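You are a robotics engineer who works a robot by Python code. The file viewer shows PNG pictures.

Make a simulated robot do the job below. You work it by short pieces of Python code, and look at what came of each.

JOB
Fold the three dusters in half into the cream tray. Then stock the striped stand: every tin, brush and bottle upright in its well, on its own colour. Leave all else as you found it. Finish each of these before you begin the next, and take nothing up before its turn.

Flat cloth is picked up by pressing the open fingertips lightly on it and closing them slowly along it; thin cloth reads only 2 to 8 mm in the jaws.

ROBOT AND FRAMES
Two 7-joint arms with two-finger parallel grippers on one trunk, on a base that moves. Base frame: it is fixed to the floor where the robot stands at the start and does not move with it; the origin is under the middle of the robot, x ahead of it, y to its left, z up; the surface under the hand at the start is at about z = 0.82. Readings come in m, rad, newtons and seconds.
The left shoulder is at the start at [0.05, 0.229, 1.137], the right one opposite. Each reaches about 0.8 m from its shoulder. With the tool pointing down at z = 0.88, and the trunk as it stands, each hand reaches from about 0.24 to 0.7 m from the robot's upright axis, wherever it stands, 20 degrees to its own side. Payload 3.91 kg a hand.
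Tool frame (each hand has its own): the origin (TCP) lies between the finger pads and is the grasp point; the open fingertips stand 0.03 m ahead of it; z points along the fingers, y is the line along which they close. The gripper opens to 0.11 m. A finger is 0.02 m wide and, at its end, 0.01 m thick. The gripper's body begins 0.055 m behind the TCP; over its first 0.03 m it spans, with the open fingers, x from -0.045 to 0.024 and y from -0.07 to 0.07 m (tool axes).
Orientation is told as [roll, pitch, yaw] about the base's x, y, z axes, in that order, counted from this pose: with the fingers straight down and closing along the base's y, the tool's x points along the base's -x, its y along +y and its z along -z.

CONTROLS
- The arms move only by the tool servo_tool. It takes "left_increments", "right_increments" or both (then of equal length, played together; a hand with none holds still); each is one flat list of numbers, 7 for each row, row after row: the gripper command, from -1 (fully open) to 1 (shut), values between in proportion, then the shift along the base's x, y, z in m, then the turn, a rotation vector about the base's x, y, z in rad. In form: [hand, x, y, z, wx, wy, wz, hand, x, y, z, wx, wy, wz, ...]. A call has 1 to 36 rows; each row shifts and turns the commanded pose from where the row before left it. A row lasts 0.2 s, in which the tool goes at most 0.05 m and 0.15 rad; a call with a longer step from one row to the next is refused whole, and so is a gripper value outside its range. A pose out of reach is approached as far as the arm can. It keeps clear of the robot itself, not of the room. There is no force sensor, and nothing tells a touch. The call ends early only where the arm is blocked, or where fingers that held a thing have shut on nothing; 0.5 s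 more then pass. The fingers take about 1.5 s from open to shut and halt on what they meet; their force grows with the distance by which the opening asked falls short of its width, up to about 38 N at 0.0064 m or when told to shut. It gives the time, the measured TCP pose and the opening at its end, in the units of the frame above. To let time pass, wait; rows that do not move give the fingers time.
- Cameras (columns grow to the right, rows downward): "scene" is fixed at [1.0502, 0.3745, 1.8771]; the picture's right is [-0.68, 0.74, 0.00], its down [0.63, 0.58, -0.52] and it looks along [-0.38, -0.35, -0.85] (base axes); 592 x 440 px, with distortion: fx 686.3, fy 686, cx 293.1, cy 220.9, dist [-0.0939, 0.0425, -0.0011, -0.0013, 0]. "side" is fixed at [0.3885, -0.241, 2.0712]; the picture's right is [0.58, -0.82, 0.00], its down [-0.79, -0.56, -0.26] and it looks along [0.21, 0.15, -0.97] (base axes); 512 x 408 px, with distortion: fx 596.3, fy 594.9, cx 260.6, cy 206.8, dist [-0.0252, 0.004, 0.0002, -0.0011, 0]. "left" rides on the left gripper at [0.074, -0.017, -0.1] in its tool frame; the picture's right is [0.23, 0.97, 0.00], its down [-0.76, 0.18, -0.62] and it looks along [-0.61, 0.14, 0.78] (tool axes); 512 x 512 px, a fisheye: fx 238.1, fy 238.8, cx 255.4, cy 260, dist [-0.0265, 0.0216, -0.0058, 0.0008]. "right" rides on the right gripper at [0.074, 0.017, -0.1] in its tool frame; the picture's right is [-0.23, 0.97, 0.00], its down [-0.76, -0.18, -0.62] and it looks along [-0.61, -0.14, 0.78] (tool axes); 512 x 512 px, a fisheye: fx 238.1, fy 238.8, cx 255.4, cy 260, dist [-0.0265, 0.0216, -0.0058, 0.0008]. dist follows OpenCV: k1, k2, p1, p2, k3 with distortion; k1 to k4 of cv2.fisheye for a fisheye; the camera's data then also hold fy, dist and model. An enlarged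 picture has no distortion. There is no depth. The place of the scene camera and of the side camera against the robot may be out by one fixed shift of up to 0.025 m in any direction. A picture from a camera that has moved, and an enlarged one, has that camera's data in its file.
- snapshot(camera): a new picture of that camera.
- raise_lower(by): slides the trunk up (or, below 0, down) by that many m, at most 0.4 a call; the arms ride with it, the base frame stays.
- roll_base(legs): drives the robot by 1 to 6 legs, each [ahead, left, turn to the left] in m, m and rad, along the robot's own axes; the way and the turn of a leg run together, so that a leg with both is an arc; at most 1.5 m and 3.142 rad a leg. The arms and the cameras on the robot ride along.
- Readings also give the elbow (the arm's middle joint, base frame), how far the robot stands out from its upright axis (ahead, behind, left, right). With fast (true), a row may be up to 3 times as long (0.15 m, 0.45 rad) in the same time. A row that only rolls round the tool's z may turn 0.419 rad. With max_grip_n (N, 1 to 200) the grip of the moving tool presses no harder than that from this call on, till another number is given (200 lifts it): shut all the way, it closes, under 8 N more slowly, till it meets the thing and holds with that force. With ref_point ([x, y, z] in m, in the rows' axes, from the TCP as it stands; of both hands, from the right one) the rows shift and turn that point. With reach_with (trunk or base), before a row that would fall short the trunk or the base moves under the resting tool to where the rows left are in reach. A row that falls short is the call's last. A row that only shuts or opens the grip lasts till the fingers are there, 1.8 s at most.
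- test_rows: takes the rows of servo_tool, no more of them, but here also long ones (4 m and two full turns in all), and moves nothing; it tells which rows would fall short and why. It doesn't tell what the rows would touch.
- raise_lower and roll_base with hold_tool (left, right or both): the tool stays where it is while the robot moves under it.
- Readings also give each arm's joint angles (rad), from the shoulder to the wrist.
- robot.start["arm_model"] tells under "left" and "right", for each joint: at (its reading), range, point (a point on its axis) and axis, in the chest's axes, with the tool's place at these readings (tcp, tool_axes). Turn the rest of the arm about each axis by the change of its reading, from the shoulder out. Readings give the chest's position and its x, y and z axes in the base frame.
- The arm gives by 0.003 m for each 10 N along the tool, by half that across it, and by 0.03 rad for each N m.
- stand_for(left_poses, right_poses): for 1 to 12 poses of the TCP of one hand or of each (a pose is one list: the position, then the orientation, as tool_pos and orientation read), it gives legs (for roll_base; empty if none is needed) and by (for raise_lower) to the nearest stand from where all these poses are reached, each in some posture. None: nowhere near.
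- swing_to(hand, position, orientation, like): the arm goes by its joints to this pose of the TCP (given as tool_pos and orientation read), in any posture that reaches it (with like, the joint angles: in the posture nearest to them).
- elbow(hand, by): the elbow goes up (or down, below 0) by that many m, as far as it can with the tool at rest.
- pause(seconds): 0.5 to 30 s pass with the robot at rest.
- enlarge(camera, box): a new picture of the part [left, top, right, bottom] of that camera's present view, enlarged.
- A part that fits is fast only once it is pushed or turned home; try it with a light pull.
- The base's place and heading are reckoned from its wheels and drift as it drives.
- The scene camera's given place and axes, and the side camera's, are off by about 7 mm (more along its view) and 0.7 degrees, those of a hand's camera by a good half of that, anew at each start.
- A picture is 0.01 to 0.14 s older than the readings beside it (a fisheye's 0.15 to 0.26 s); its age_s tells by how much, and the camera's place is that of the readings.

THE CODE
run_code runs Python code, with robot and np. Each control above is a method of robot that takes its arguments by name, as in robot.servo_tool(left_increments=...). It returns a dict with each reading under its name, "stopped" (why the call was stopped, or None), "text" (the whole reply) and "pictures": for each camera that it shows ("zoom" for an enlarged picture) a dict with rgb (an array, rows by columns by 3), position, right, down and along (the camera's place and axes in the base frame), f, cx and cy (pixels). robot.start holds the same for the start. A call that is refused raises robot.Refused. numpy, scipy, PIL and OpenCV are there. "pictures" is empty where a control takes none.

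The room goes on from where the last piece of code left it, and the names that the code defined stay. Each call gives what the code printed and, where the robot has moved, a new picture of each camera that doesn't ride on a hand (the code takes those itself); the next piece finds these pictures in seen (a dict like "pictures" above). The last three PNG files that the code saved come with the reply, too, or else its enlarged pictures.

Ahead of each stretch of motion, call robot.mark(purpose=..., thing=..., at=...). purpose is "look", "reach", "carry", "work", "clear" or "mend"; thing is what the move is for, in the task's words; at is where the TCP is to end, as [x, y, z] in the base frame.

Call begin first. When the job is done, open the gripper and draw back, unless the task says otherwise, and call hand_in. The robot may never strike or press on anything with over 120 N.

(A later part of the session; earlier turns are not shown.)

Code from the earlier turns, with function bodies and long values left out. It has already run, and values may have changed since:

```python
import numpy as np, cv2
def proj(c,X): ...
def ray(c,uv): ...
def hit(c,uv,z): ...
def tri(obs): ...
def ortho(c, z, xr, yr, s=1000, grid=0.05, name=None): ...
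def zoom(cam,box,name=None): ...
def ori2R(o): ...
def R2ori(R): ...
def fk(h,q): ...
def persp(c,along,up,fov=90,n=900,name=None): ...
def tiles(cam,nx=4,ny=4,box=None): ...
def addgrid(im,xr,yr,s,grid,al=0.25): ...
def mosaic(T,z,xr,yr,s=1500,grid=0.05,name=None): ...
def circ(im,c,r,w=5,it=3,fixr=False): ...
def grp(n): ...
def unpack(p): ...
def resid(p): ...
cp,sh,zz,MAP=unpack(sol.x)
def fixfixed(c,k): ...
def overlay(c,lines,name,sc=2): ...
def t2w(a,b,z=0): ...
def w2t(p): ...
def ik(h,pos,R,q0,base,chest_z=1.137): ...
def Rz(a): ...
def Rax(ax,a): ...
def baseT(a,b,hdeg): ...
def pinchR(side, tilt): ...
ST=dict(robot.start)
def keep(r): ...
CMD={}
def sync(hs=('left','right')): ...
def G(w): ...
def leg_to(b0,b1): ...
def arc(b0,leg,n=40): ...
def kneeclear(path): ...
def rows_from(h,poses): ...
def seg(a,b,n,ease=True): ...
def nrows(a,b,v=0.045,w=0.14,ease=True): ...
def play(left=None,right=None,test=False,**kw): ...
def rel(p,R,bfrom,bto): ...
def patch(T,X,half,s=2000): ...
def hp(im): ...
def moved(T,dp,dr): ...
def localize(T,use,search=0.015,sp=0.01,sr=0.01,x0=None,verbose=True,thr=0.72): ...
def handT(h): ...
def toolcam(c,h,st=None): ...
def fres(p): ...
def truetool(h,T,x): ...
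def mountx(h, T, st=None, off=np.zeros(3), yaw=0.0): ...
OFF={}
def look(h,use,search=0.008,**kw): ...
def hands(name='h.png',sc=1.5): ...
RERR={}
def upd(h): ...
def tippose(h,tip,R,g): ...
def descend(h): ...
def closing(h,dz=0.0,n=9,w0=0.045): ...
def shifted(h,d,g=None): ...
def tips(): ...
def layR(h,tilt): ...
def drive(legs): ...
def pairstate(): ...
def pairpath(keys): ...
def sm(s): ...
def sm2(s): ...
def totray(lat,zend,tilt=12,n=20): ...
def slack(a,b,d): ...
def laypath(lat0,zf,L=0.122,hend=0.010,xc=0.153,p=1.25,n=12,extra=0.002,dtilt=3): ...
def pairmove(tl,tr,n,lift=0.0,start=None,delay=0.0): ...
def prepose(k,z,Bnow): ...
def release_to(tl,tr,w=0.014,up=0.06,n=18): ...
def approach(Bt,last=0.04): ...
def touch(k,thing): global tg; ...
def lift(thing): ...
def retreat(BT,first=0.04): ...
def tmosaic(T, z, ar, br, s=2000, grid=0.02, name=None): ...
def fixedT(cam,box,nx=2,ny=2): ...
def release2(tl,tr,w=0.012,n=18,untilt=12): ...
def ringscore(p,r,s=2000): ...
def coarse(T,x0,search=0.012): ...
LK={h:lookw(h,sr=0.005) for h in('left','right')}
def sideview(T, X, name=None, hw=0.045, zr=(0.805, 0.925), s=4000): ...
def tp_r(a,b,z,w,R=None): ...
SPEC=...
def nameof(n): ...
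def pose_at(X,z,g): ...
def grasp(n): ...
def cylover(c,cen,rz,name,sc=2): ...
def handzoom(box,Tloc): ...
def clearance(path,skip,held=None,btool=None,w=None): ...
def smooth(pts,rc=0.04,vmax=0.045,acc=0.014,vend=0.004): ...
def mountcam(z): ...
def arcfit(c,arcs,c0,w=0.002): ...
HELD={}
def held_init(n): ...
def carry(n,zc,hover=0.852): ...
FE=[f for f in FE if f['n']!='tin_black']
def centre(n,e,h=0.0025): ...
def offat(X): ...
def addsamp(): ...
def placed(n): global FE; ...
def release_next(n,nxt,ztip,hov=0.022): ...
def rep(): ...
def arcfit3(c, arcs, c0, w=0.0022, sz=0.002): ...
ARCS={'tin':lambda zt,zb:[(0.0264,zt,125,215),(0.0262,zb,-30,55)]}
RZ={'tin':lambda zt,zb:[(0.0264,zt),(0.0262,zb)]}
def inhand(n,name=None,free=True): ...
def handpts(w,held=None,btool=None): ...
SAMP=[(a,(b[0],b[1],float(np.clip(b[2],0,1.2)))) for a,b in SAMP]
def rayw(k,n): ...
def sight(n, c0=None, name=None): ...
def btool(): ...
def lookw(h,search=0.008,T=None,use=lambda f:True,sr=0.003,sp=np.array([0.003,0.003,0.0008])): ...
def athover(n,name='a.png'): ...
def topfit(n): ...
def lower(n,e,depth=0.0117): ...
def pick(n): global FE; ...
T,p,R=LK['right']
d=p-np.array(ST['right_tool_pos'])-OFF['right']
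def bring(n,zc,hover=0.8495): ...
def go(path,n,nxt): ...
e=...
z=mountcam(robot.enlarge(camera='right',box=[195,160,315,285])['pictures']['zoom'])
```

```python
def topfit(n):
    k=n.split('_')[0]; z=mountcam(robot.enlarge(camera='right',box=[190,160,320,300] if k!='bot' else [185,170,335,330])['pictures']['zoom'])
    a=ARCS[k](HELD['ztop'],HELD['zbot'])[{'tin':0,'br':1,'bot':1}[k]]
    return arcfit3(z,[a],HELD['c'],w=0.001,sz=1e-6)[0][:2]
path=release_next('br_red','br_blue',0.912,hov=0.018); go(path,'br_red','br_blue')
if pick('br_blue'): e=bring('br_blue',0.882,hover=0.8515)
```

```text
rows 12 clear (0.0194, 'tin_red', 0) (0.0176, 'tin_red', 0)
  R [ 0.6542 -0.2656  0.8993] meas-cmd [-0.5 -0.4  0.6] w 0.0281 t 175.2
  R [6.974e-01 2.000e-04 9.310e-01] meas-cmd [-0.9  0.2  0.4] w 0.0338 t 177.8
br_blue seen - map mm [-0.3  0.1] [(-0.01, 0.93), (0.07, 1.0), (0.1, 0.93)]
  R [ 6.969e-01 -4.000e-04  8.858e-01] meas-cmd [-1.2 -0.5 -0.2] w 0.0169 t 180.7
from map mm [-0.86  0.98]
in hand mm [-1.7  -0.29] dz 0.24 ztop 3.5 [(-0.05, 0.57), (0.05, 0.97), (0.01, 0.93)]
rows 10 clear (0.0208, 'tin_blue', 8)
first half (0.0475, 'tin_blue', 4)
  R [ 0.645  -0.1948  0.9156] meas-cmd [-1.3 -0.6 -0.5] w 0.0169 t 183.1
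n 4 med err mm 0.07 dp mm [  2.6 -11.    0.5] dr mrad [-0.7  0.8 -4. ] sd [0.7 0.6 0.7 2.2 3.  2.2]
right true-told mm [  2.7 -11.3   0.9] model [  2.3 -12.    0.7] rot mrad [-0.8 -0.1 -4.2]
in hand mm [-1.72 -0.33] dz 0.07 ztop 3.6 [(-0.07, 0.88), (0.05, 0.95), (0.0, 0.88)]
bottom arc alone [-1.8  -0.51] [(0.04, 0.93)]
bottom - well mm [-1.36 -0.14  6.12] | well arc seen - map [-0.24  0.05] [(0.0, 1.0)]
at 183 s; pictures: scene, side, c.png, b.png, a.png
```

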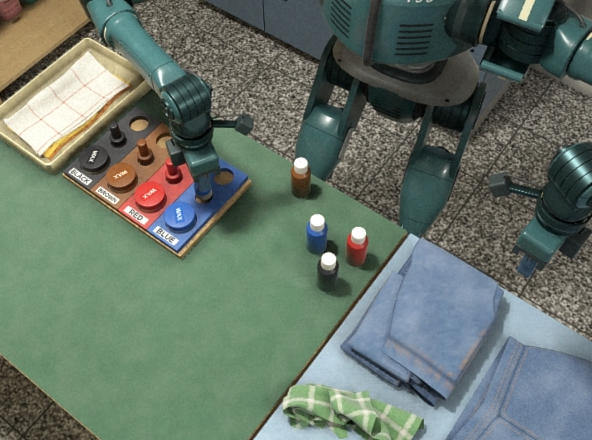

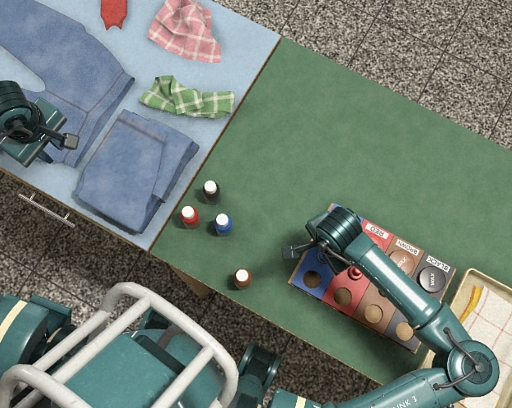

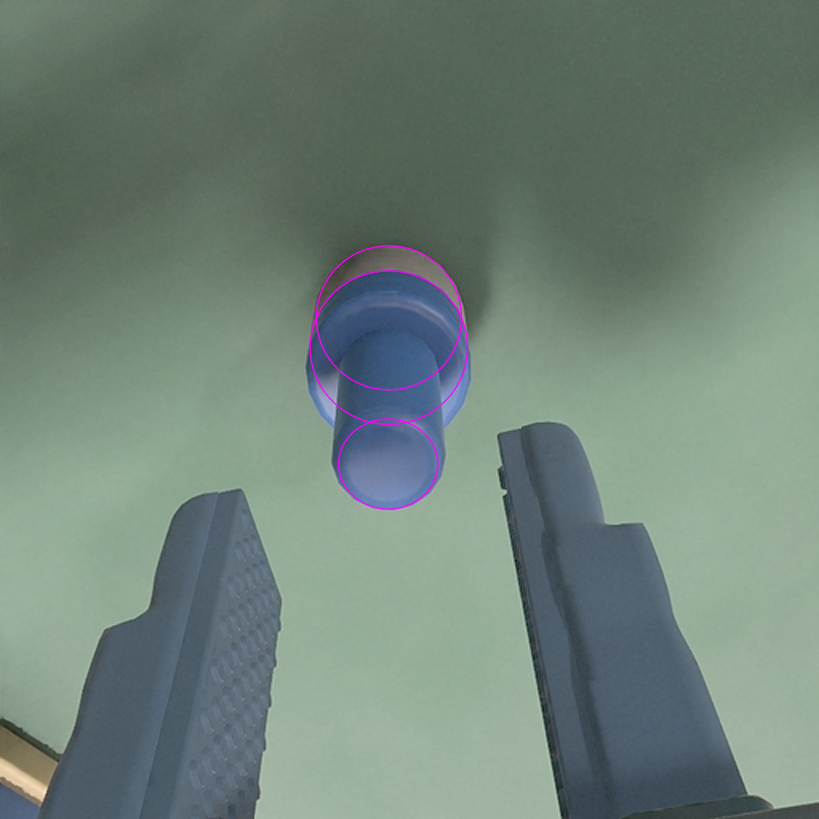

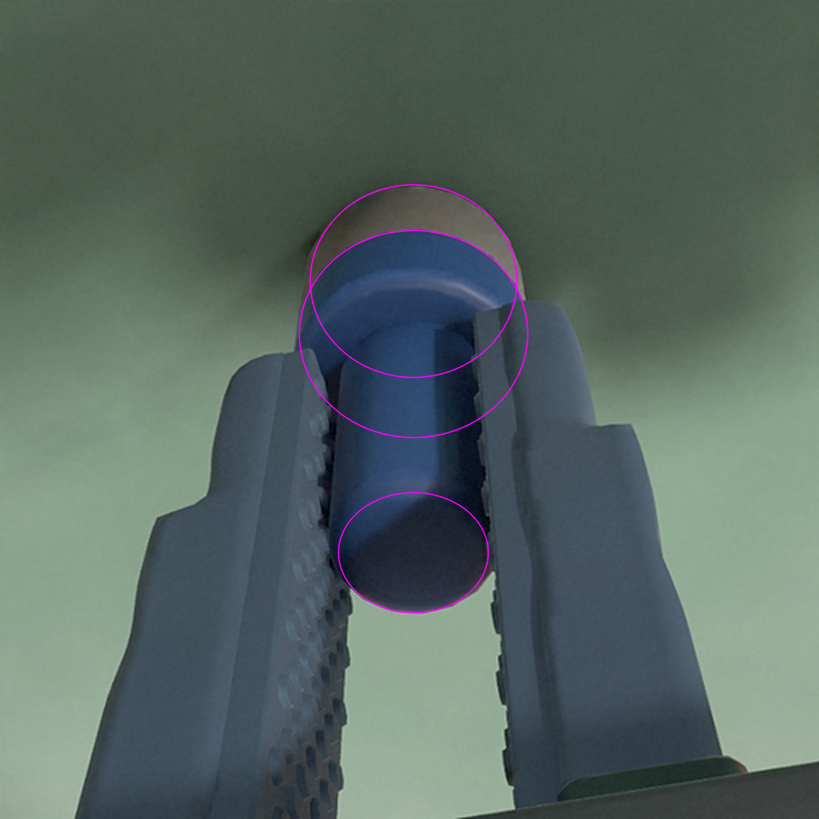

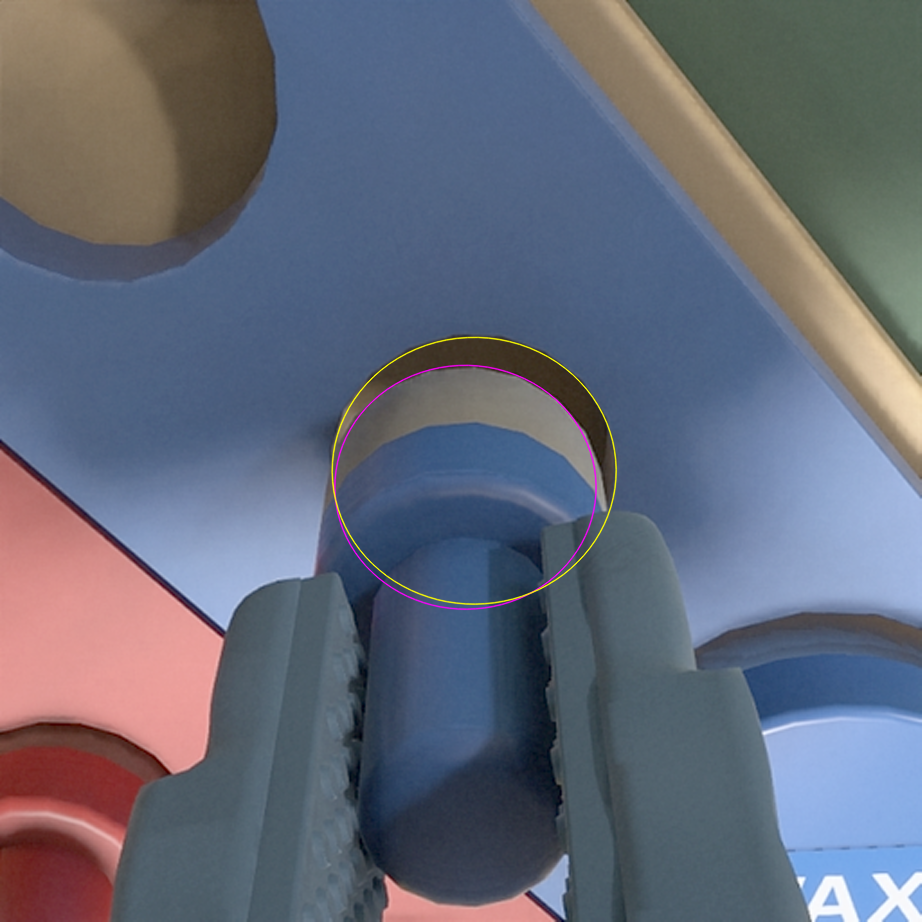

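```python
def lower(n,e,depth=0.0122):
    c0=topfit(n); a=CMD['right']; R=a[1]; m=np.array(ST['right_tool_pos']); bias=(m-a[0])*[0.6,0.6,0]
    tgt=m-e-bias-[0,0,depth]; z0=a[0][2]; zr=tgt[2]+depth
    zs=[max(zr+0.002,(z0+zr+0.002)/2),zr+0.0005,zr-0.004,zr-0.009,tgt[2]]
    play(None,[[np.r_[tgt[:2],z],R,1.0] for z in zs]); lag=ST['right_tool_pos'][2]-tgt[2]; slip=np.linalg.norm(topfit(n)-c0)
    print('lag mm',round(lag*1000,1),'slip mm',round(slip*1000,2),'left off centre',((np.array(ST['right_tool_pos'])-m+e)[:2]*1000).round(1)); return lag<0.0025 and slip<0.0012
ARCS['bot']=lambda zt,zb:[(0.0172,zb,-50,70),(0.0117,zt,0,360)]
RZ['bot']=lambda zt,zb:[(0.0172,zb),(0.0117,zt),(0.0175,zb-0.062)]
if lower('br_blue',e):
    path=release_next('br_blue','bot_black',0.930,hov=0.018); go(path,'br_blue','bot_black')
    n='bot_black'; OFF['right']=offat(MAP[n]); OFF['right'][2]=0.0005
    c,q=sight(n,None,'c.png')
    if q[0][1]>0.55 and np.linalg.norm(c-MAP[n][:2])<0.004:
        MAP[n]=MAP[n].copy(); MAP[n][:2]=(c+MAP[n][:2])/2; grasp(n)
        p=np.array(ST['right_tool_pos'])+OFF['right']; R=RERR['right']@ori2R(ST['right_orientation']); LK['right']=(None,p,R)
        held_init(n); FE=[f for f in FE if f['n']!=n]
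        z=mountcam(robot.enlarge(camera='right',box=[185,170,335,330])['pictures']['zoom']); zt,zb=HELD['ztop'],HELD['zbot']
        print(arcfit3(z,ARCS['bot'](zt,zb)[:1],HELD['c'],sz=1e-6)); print(arcfit3(z,ARCS['bot'](zt,zb)[1:],HELD['c'],sz=1e-6)); print(arcfit3(z,ARCS['bot'](zt,zb)[1:],HELD['c'],sz=0.003))
        z['rgb']=(255*(z['rgb']/255.)**0.5).astype(np.uint8); cylover(z,HELD['c'],[(a,b,(255,0,255)) for a,b in RZ['bot'](zt,zb)],'b.png',2)
```

```text
R [ 0.6459 -0.1945  0.8974] meas-cmd [-1.1 -0.2  0.1] w 0.0169 t 184.4
lag mm 0.1 slip mm 0.01 left off centre [-0.3  0.1]
rows 12 clear (0.0185, 'tin_blue', 0) (0.0161, 'tin_blue', 0)
  R [ 0.6458 -0.1945  0.8973] meas-cmd [-1.2 -0.2  0. ] w 0.0281 t 185.0
  R [0.6169 0.0758 0.9557] meas-cmd [-0.8 -0.3 -0.1] w 0.0493 t 187.5
bot_black seen - map mm [-0.5  2.7] [(-0.1, 0.85)]
  R [0.6165 0.0768 0.8902] meas-cmd [-0.9 -0.6 -0.3] w 0.0346 t 190.6
from map mm [-0.52  0.9 ]
(array([-1.66841561e-03, -2.68456523e-04, -1.10586450e-09]), [(0.04, 1.0)])
(array([-1.47325655e-03, -3.06458599e-05,  3.48828670e-09]), [(-0.03, 0.8)])
(array([-0.00208022, -0.00014111,  0.000592  ]), [(0.02, 0.82)])
at 191 s; pictures: scene, side, c.png, b.png
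```

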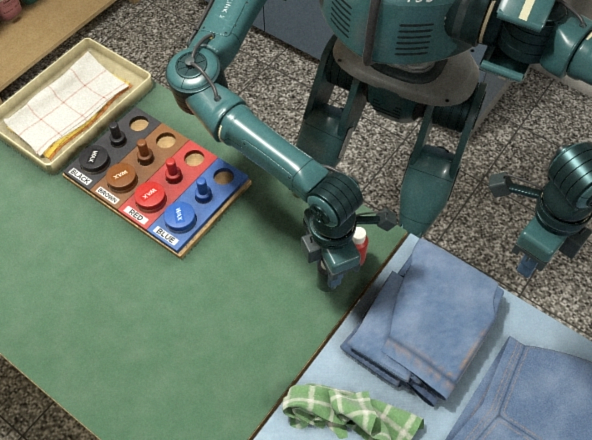

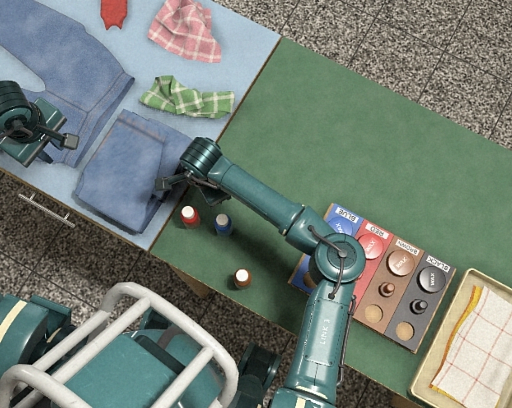

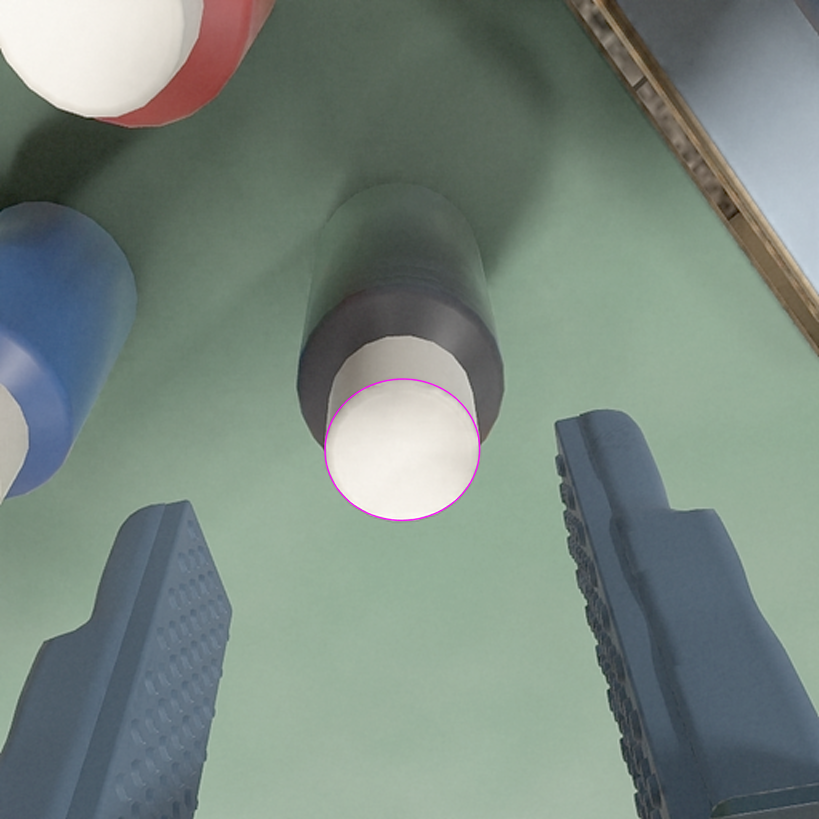

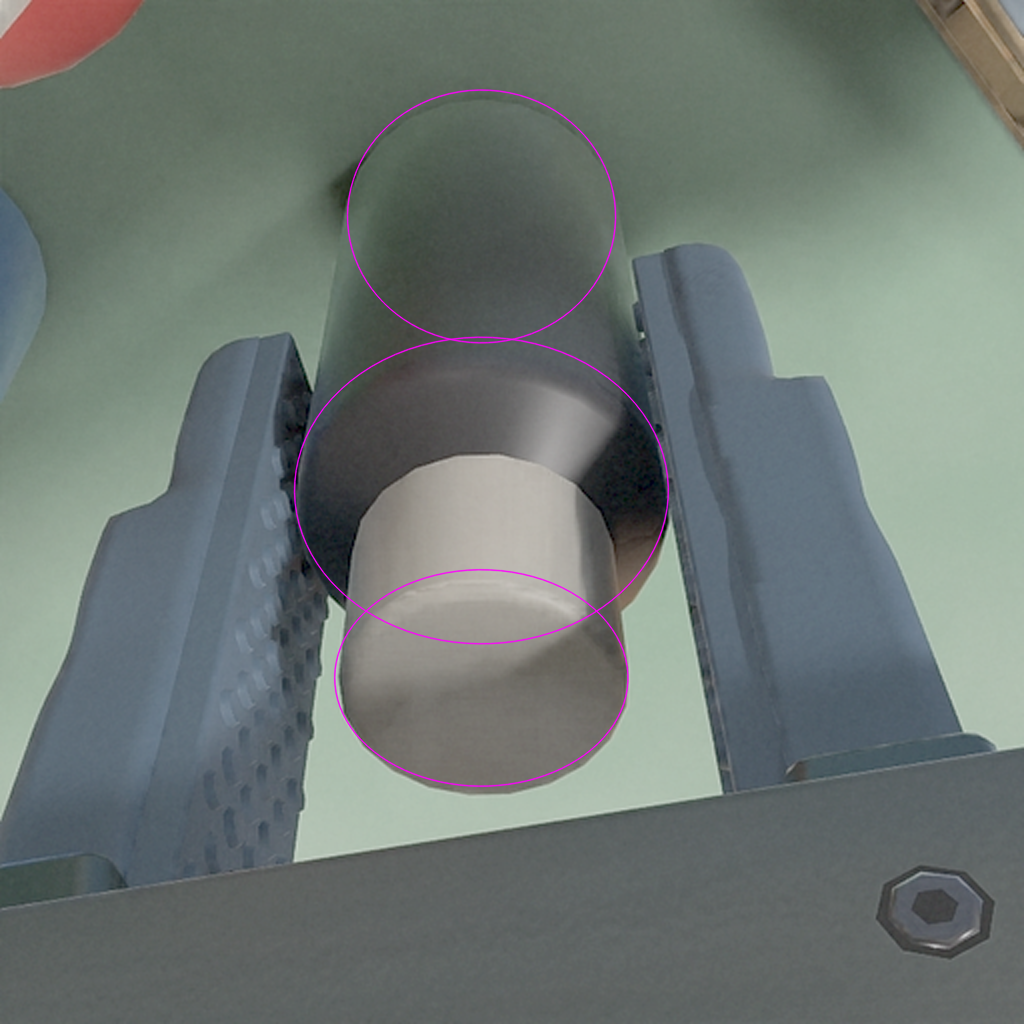

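```python
HELD['c']=np.array([-0.0016,-0.0002]); inhand('bot_black')
def athover(n,name='a.png'):
    k,col=n.split('_'); wn=SPEC[k]['well']+col; W=MAP[wn]
    LK['right']=lookw('right',use=lambda f:f['n']!=wn); T,p,R=LK['right']
    zi=inhand(n); xb,qb=arcfit3(zi,ARCS[k](HELD['ztop'],HELD['zbot'])[:1],HELD['c'],w=0.001,sz=1e-6); print('bottom arc alone',(xb[:2]*1000).round(2),qb)
    b=btool()
    if qb[0][1]>0.8: b[:2]=(b[:2]+xb[:2])/2
    B_=p+R@b; e=B_-W
    z=handzoom([195,135,315,255],T); r_={'tin':(0.0262,0.0281),'bot':(0.0172,0.0188),'br':(0.0142,0.0159)}[k]
    a0=np.degrees(np.arctan2(R[1,0],R[0,0])); xw,qw=arcfit3(z,[(r_[1],0.845,a0-65,a0+40)],W[:2],w=0.0015,sz=1e-6)
    print('bottom - well mm',(e*1000).round(2),'| well arc seen - map',((xw[:2]-W[:2])*1000).round(2),qw)
    L=[([[c[0]+rr*np.cos(t),c[1]+rr*np.sin(t),c[2]] for t in np.linspace(0,2*np.pi,90)],col_) for c,rr,col_ in((B_,r_[0],(255,0,255)),(np.r_[xw[:2],0.845],r_[1],(255,255,0)))]
    z['rgb']=(255*(z['rgb']/255.)**0.6).astype(np.uint8); overlay(z,L,name,1.8)
    if qw[0][1]>0.8: e=e-0.9*np.r_[xw[:2]-W[:2],0]
    return e
e=bring('bot_black',0.922,hover=0.852)
```

```text
in hand mm [-1.82 -0.22] dz 0.37 ztop -17.2 [(0.01, 0.95), (-0.0, 0.75)]
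rows 18 clear (0.0171, 'bot_blue', 4)
first half (0.0197, 'bot_blue', 4)
  R [ 0.614  -0.4149  0.9211] meas-cmd [-1.3 -1.7  0. ] w 0.0346 t 194.5
too few 2
too few 2
right true-told mm [  0.6 -11.9   0.8] model [  0.6 -11.9   0.8] rot mrad [ 0.   0.  -4.5]
in hand mm [-1.72 -0.15] dz -0.17 ztop -17.4 [(0.0, 0.85), (0.05, 0.75)]
bottom arc alone [-1.71 -0.24] [(-0.0, 0.85)]
bottom - well mm [-1.67 -1.92  7.18] | well arc seen - map [-1.4 -0.4] [(0.01, 1.0)]
at 195 s; pictures: scene, side, a.png
```

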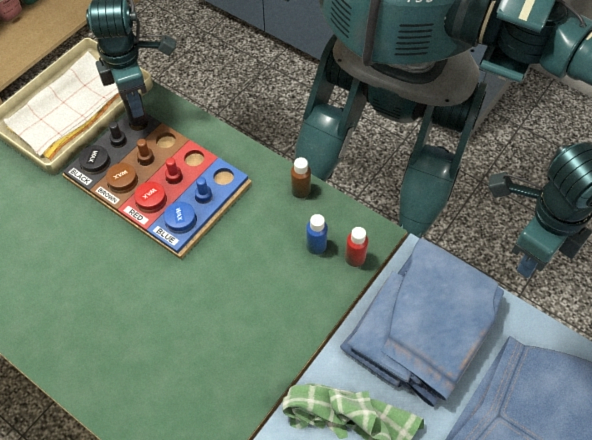

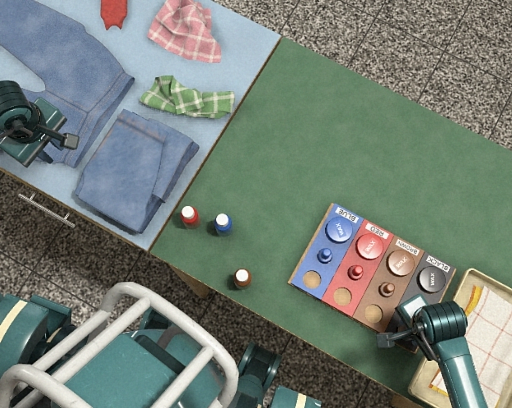

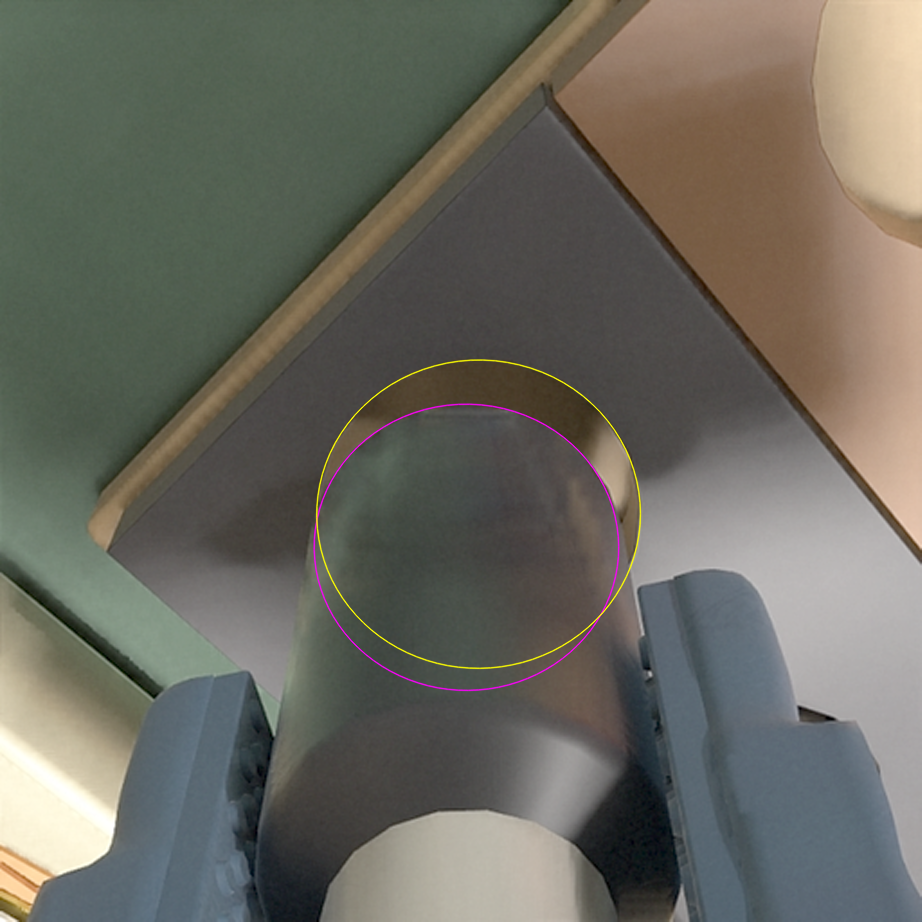

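```python
SAMP[-1]=(SAMP[-1][0],(0.6+1.3,-11.9+0.4,0.8))
def lower(n,e,depth=0.0122):
    c0=topfit(n); a=CMD['right']; R=a[1]; m=np.array(ST['right_tool_pos']); bias=(m-a[0])*[0.6,0.6,0]
    want=m-e; t1=want-bias+[0,0,0.002]
    play(None,[[np.r_[t1[:2],(a[0][2]+t1[2])/2],R,1.0],[t1,R,1.0]])
    r=(np.array(ST['right_tool_pos'])-want)*[1,1,0]; print('off centre at rim',(r[:2]*1000).round(1))
    tgt=t1-0.7*r; zr=want[2]
    play(None,[[np.r_[tgt[:2],z],R,1.0] for z in(zr+0.0003,zr-0.004,zr-0.009,zr-depth)])
    lag=ST['right_tool_pos'][2]-(zr-depth); slip=np.linalg.norm(topfit(n)-c0)
    print('lag mm',round(lag*1000,1),'slip mm',round(slip*1000,2),'left off centre',((np.array(ST['right_tool_pos'])-want)[:2]*1000).round(1)); return lag<0.0025 and slip<0.0012
def pick(n):
    OFF['right']=offat(MAP[n]); OFF['right'][2]=0.0005
    c,q=sight(n,None,None)
    if q[0][1]<0.55 or np.linalg.norm(c-MAP[n][:2])>0.005: return False
    MAP[n]=MAP[n].copy(); MAP[n][:2]=(c+MAP[n][:2])/2; grasp(n)
    p=np.array(ST['right_tool_pos'])+OFF['right']; R=RERR['right']@ori2R(ST['right_orientation']); LK['right']=(None,p,R)
    held_init(n); inhand(n,'b.png')
    global FE; FE=[f for f in FE if f['n']!=n]
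    return abs(ST['right_grip_width']-SPEC[n.split('_')[0]]['d'])<0.004
def bring(n,zc,hover=0.852):
    k,col=n.split('_'); W=MAP[SPEC[k]['well']+col]; o0=OFF['right']; OFF['right']=offat(W)
    path,end=carry(n,zc,hover); OFF['right']=o0; c=clearance(path[:len(path)//2],n,n,btool(),SPEC[k]['d']); print('first half',c); OFF['right']=offat(W)
    assert c[0]>0.005
    robot.mark(purpose='carry',thing=nameof(n),at=[float(v) for v in end-[0,0,0.019]])
    play(None,path+path[-1:]); return athover(n)
if lower('bot_black',e):
    path=release_next('bot_black','bot_brown',0.937,hov=0.018); go(path,'bot_black','bot_brown')
    if pick('bot_brown'): e=bring('bot_brown',0.872)
```

```text
R [ 0.614  -0.4131  0.9162] meas-cmd [-1.2 -0.8  0.3] w 0.0346 t 195.2
off centre at rim [-0.4  0.2]
  R [ 0.6142 -0.4137  0.9018] meas-cmd [-1.3 -1.2  0.1] w 0.0346 t 196.3
lag mm 0.1 slip mm 0.07 left off centre [-0.2 -0.4]
rows 14 clear (0.0268, 'br_black', 0) (0.022, 'bot_brown', 13)
  R [ 0.6142 -0.4137  0.9017] meas-cmd [-1.3 -1.2 -0. ] w 0.0436 t 196.8
  R [ 0.5046 -0.0879  0.9552] meas-cmd [-1.3 -0.8 -0.1] w 0.05 t 199.9
bot_brown seen - map mm [ 1.1 -1.5] [(-0.04, 0.85)]
  R [ 0.5054 -0.0883  0.8903] meas-cmd [-1.  -0.5 -0.2] w 0.0346 t 203.0
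from map mm [-0.7   0.78]
in hand mm [-1.86 -0.3 ] dz 0.79 ztop -16.7 [(0.02, 0.95), (-0.04, 0.6)]
rows 11 clear (0.0234, 'br_brown', 10)
first half (0.0564, 'bot_blue', 0)
  R [ 0.6048 -0.3431  0.9217] meas-cmd [-1.9 -0.7  0.1] w 0.0342 t 205.6
too few 2
too few 2
right true-told mm [  1.7 -11.6   0.8] model [  1.7 -11.6   0.8] rot mrad [ 0.   0.  -4.5]
in hand mm [-1.89 -0.25] dz 0.17 ztop -16.5 [(0.02, 0.88), (0.03, 0.78)]
bottom arc alone [-1.88 -0.37] [(0.04, 0.93)]
bottom - well mm [-2.17 -0.96  6.89] | well arc seen - map [-0.44  0.23] [(-0.0, 1.0)]
at 206 s; pictures: scene, side, b.png, a.png
```

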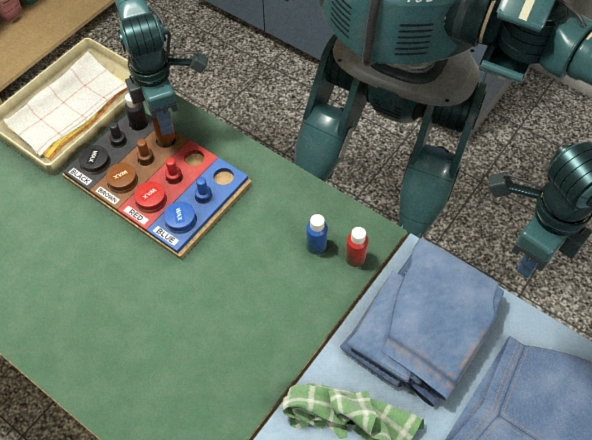

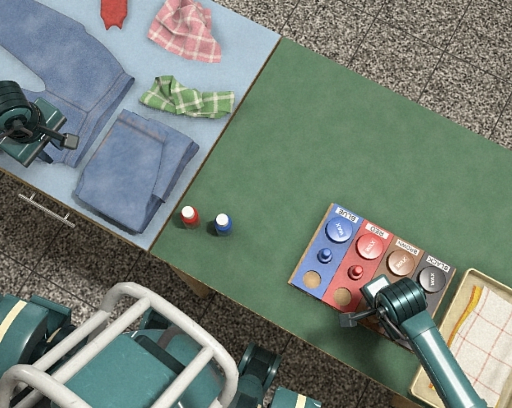

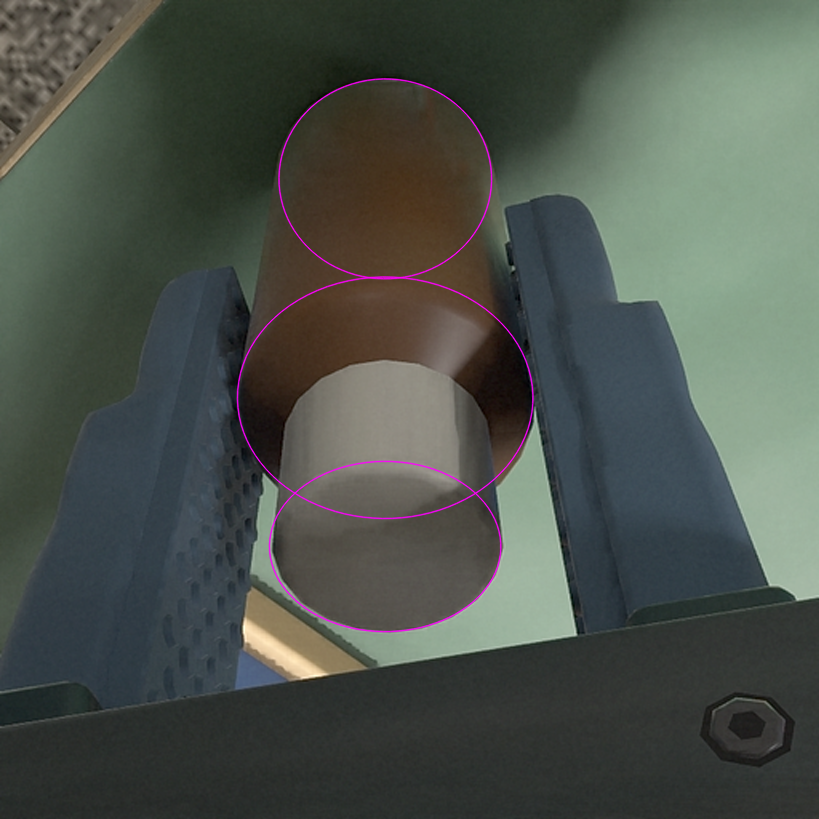

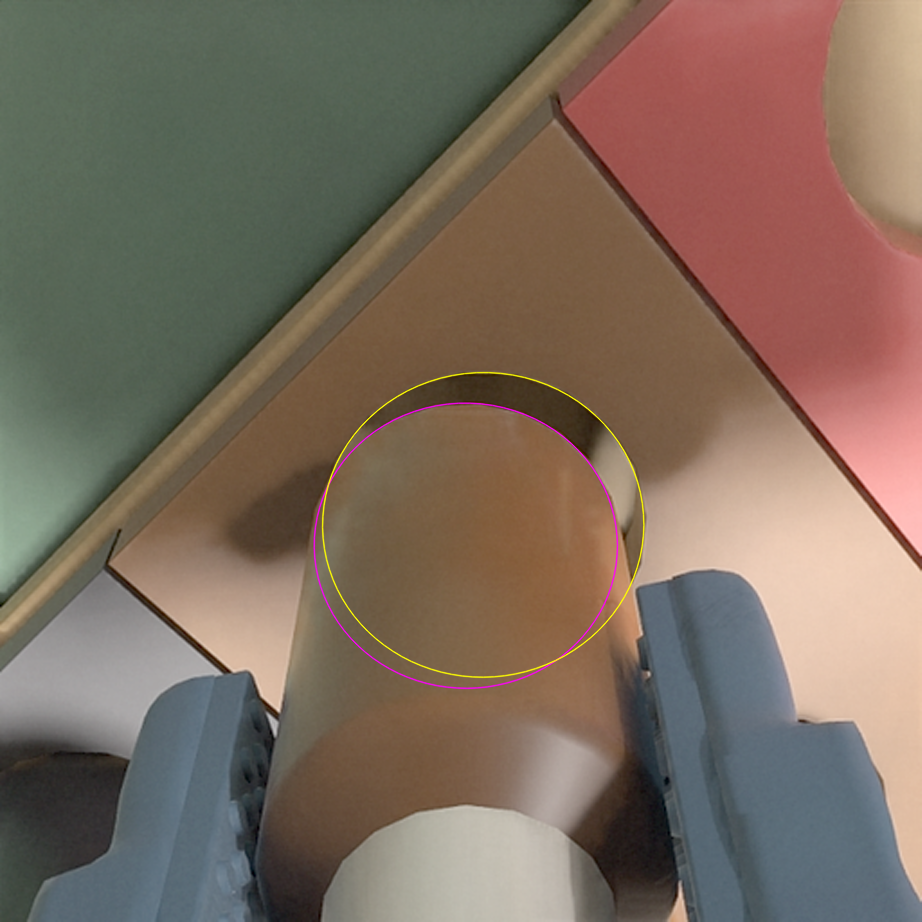

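```python
CMD['right'][0]=CMD['right'][0]+np.array([-0.0011,-0.0006,0])
if lower('bot_brown',e):
    path=release_next('bot_brown','bot_red',0.937,hov=0.018); go(path,'bot_brown','bot_red')
    if pick('bot_red'): e=bring('bot_red',0.925)
```

```text
R [ 0.6062 -0.3416  0.917 ] meas-cmd [-0.9  0.3  0.2] w 0.0342 t 206.4
off centre at rim [-0.4  0.3]
  R [ 0.6071 -0.3422  0.9026] meas-cmd [-0.2 -0.1 -0. ] w 0.0342 t 207.7
lag mm -0.0 slip mm 0.09 left off centre [ 0.5 -0.3]
rows 16 clear (0.0177, 'bot_black', 0) (0.0162, 'bot_black', 0)
  R [ 0.6071 -0.3422  0.9025] meas-cmd [-0.2 -0.1 -0.1] w 0.0443 t 208.2
  R [0.546  0.0796 0.956 ] meas-cmd [-0.9 -0.1  0.5] w 0.049 t 211.6
bot_red seen - map mm [ 0.2 -0.6] [(-0.06, 0.93)]
  R [0.5469 0.0792 0.8909] meas-cmd [-0.1 -0.2  0.4] w 0.0346 t 214.7
from map mm [0.06 0.21]
in hand mm [-1.22 -0.26] dz 0.96 ztop -15.9 [(-0.0, 0.85), (0.11, 0.78)]
rows 15 clear (0.0154, 'bot_blue', 4)
first half (0.0151, 'bot_blue', 4)
  R [ 0.5987 -0.2724  0.9224] meas-cmd [-0.1 -0.5 -0. ] w 0.0342 t 218.0
too few 1
too few 1
right true-told mm [  2.5 -11.4   0.7] model [  2.5 -11.4   0.7] rot mrad [ 0.   0.  -4.5]
in hand mm [-1.1  -0.34] dz -0.21 ztop -16.2 [(0.0, 0.95), (0.04, 0.57)]
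bottom arc alone [-1.02 -0.54] [(-0.01, 1.0)]
bottom - well mm [-0.52 -0.73  7.2 ] | well arc seen - map [-0.99 -0.48] [(-0.0, 1.0)]
at 218 s; pictures: scene, side, b.png, a.png
```

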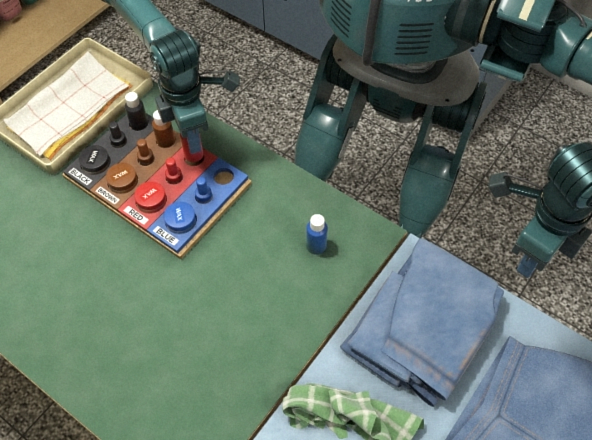

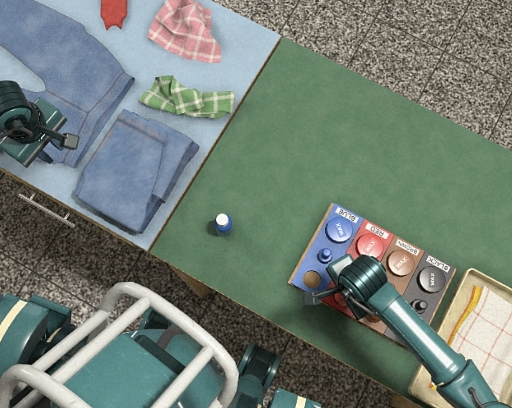

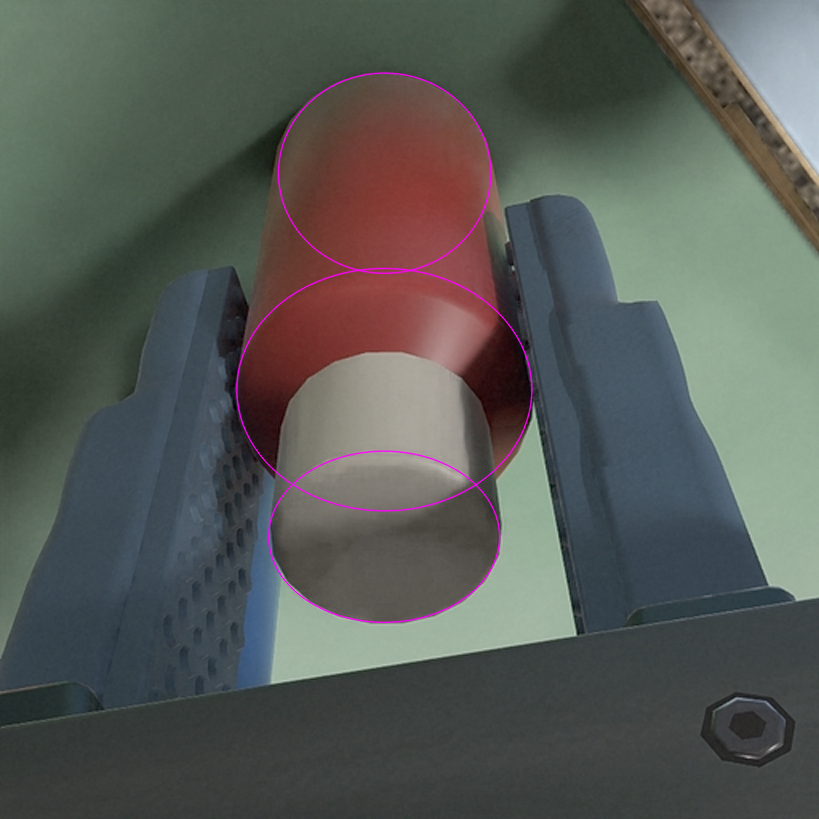

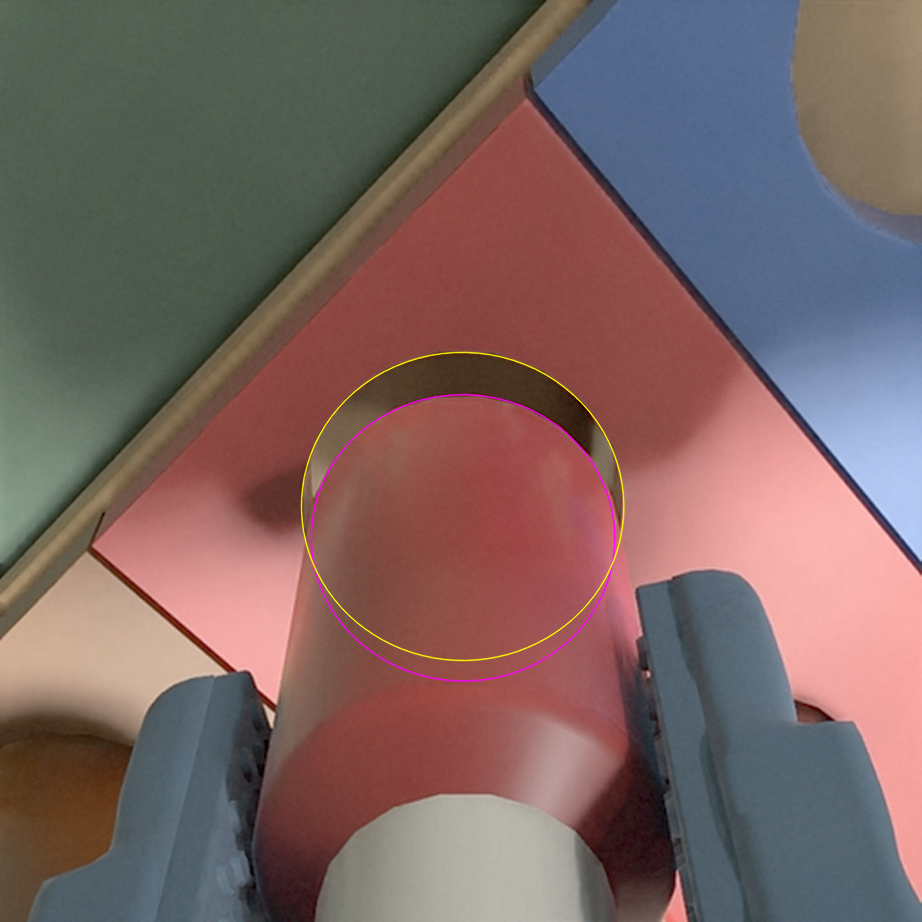

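```python
if lower('bot_red',e,0.0125):
    path=release_next('bot_red','bot_blue',0.937,hov=0.018); go(path,'bot_red','bot_blue')
    if pick('bot_blue'): e=bring('bot_blue',0.868)
```

```text
R [ 0.5982 -0.2716  0.9173] meas-cmd [-0.2  0.2  0.1] w 0.0342 t 218.7
off centre at rim [-0.1  0.5]
  R [ 0.5984 -0.2719  0.903 ] meas-cmd [-0.1  0.3  0.3] w 0.0342 t 219.8
lag mm 0.3 slip mm 0.13 left off centre [0.1 0.2]
rows 12 clear (0.0172, 'bot_brown', 0) (0.0161, 'bot_brown', 0)
  R [ 0.5985 -0.272   0.903 ] meas-cmd [0.  0.2 0.3] w 0.0443 t 220.4
  R [0.5742 0.0135 0.9555] meas-cmd [-0.7  0.1 -0. ] w 0.0472 t 223.1
bot_blue seen - map mm [-0.3 -0.9] [(-0.05, 0.9)]
  R [0.5744 0.0129 0.8904] meas-cmd [-0.4  0.  -0.1] w 0.0346 t 226.0
from map mm [-0.34  0.04]
in hand mm [-1.08 -0.21] dz 0.49 ztop -16.9 [(-0.0, 1.0), (-0.0, 0.88)]
rows 10 clear (0.0234, 'br_blue', 8)
first half (0.0747, 'br_blue', 4)
  R [ 0.5902 -0.2017  0.9219] meas-cmd [-0.4 -0.6  0.5] w 0.0346 t 228.7
too few 0
too few 0
right true-told mm [  3.2 -11.3   0.8] model [  3.2 -11.3   0.8] rot mrad [-0.   0.  -4.5]
in hand mm [-0.99 -0.23] dz -0.08 ztop -17.0 [(0.04, 1.0), (0.0, 0.72)]
bottom arc alone [-0.99 -0.26] [(0.03, 1.0)]
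bottom - well mm [-0.7  -0.69  7.56] | well arc seen - map [-0.59 -1.48] [(-0.0, 1.0)]
at 229 s; pictures: scene, side, b.png, a.png
```

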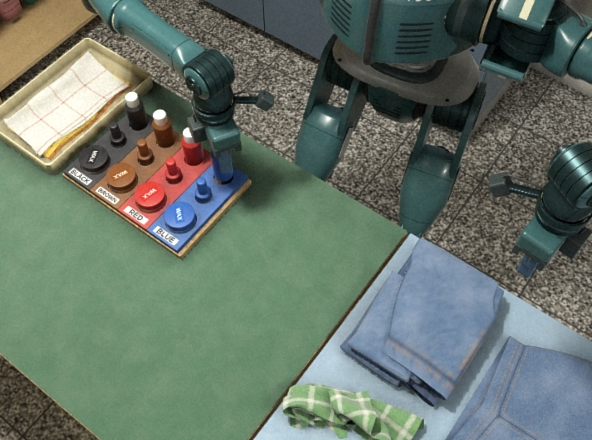

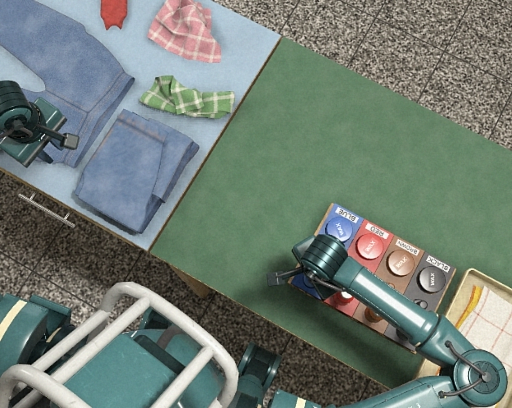

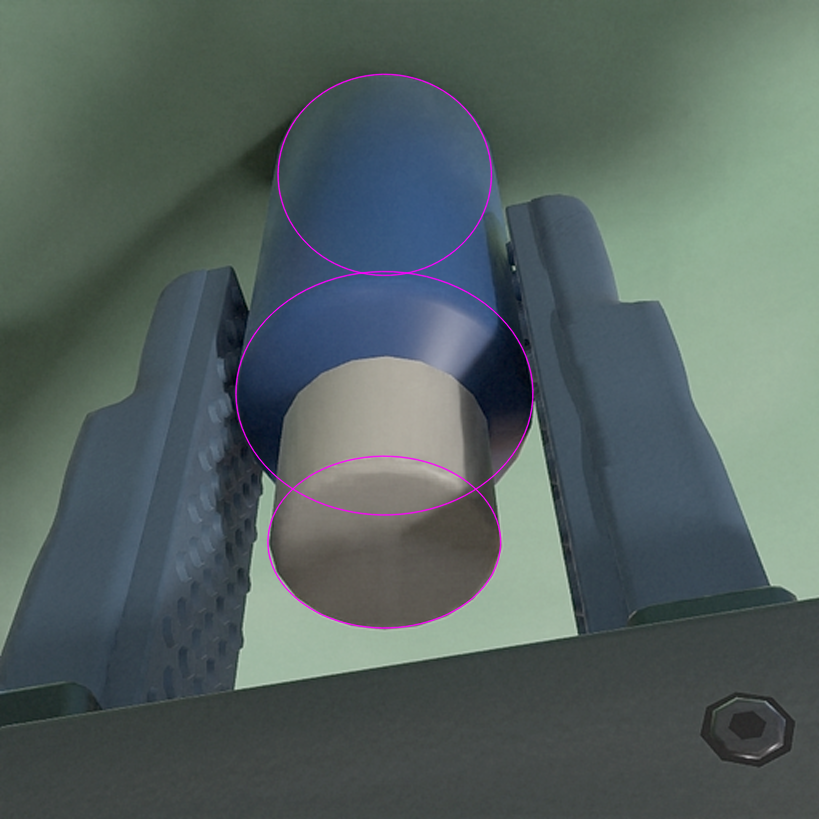

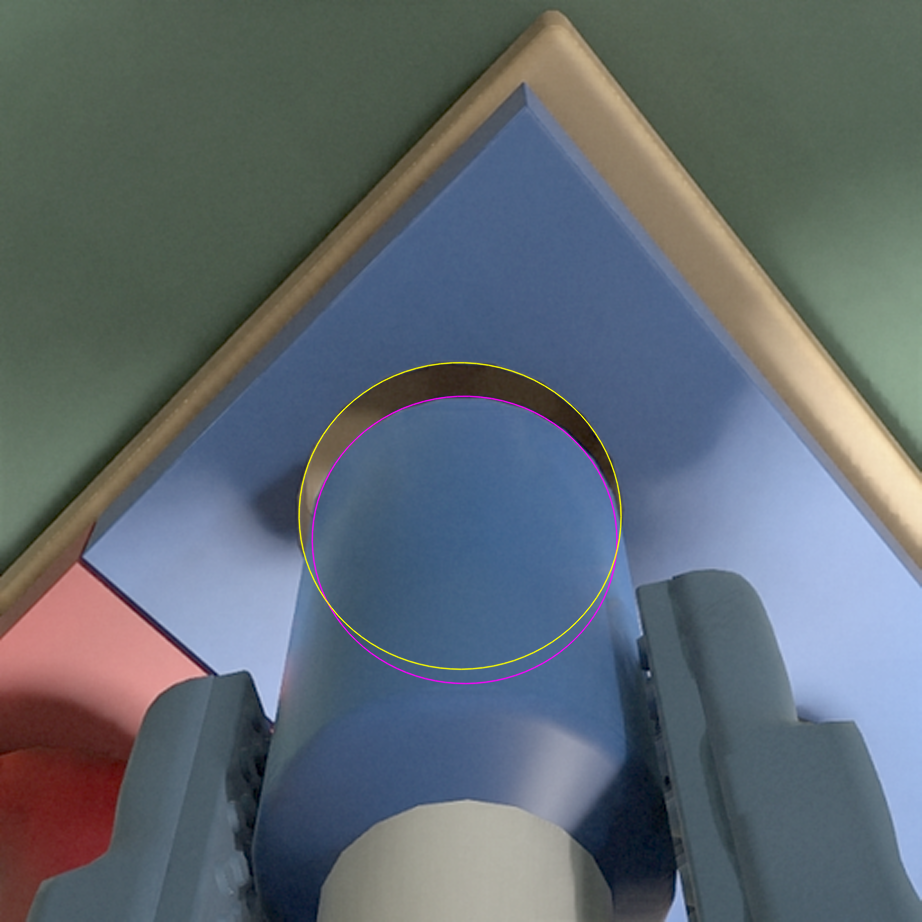

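```python
if lower('bot_blue',e,0.0125):
    placed('bot_blue'); p0,R,_=CMD['right']; g0=G(0.044)
    end=t2w(0.05,-0.20,1.07)-OFF['right']
    pts=smooth([p0,p0+[0,0,0.095],end],rc=0.025); path=[[p0,R,g0]]; j=0
    for p in pts:
        if j or p[2]-0.03>0.93: j+=1
        path.append([p,R,g0+(-1-g0)*min(1,max(0,j-1)/3)])
    path+=path[-1:]
    print(clearance(path,'bot_blue'))
    robot.mark(purpose='clear',thing='blue bottle',at=[float(v) for v in end])
    lp=[[CMD['left'][0],CMD['left'][1],CMD['left'][2]+(-1-CMD['left'][2])*min(1,(i+1)/6)] for i in range(len(path))]
    play(lp,path,max_grip_n=200); print(ST['left_grip_width'])
    zoom('scene',[55,85,260,265],'a.png'); zoom('scene',[0,35,160,175],'b.png'); zoom('right',[20,130,260,340],'c.png')
```

```text
R [ 0.5906 -0.2015  0.917 ] meas-cmd [-0.   0.5  0.7] w 0.0346 t 229.5
off centre at rim [0.2 0.8]
  R [ 0.5903 -0.203   0.9025] meas-cmd [-0.1 -0.4  0.7] w 0.0346 t 230.5
lag mm 0.7 slip mm 0.04 left off centre [-0.1 -0.7]
(0.0159, 'bot_red', 0)
  R [ 0.5138 -0.0803  1.0696] meas-cmd [-0.2  0.3  0.4] w 0.1094 t 233.1
0.1098
at 233 s; pictures: scene, side, a.png, b.png, c.png
```

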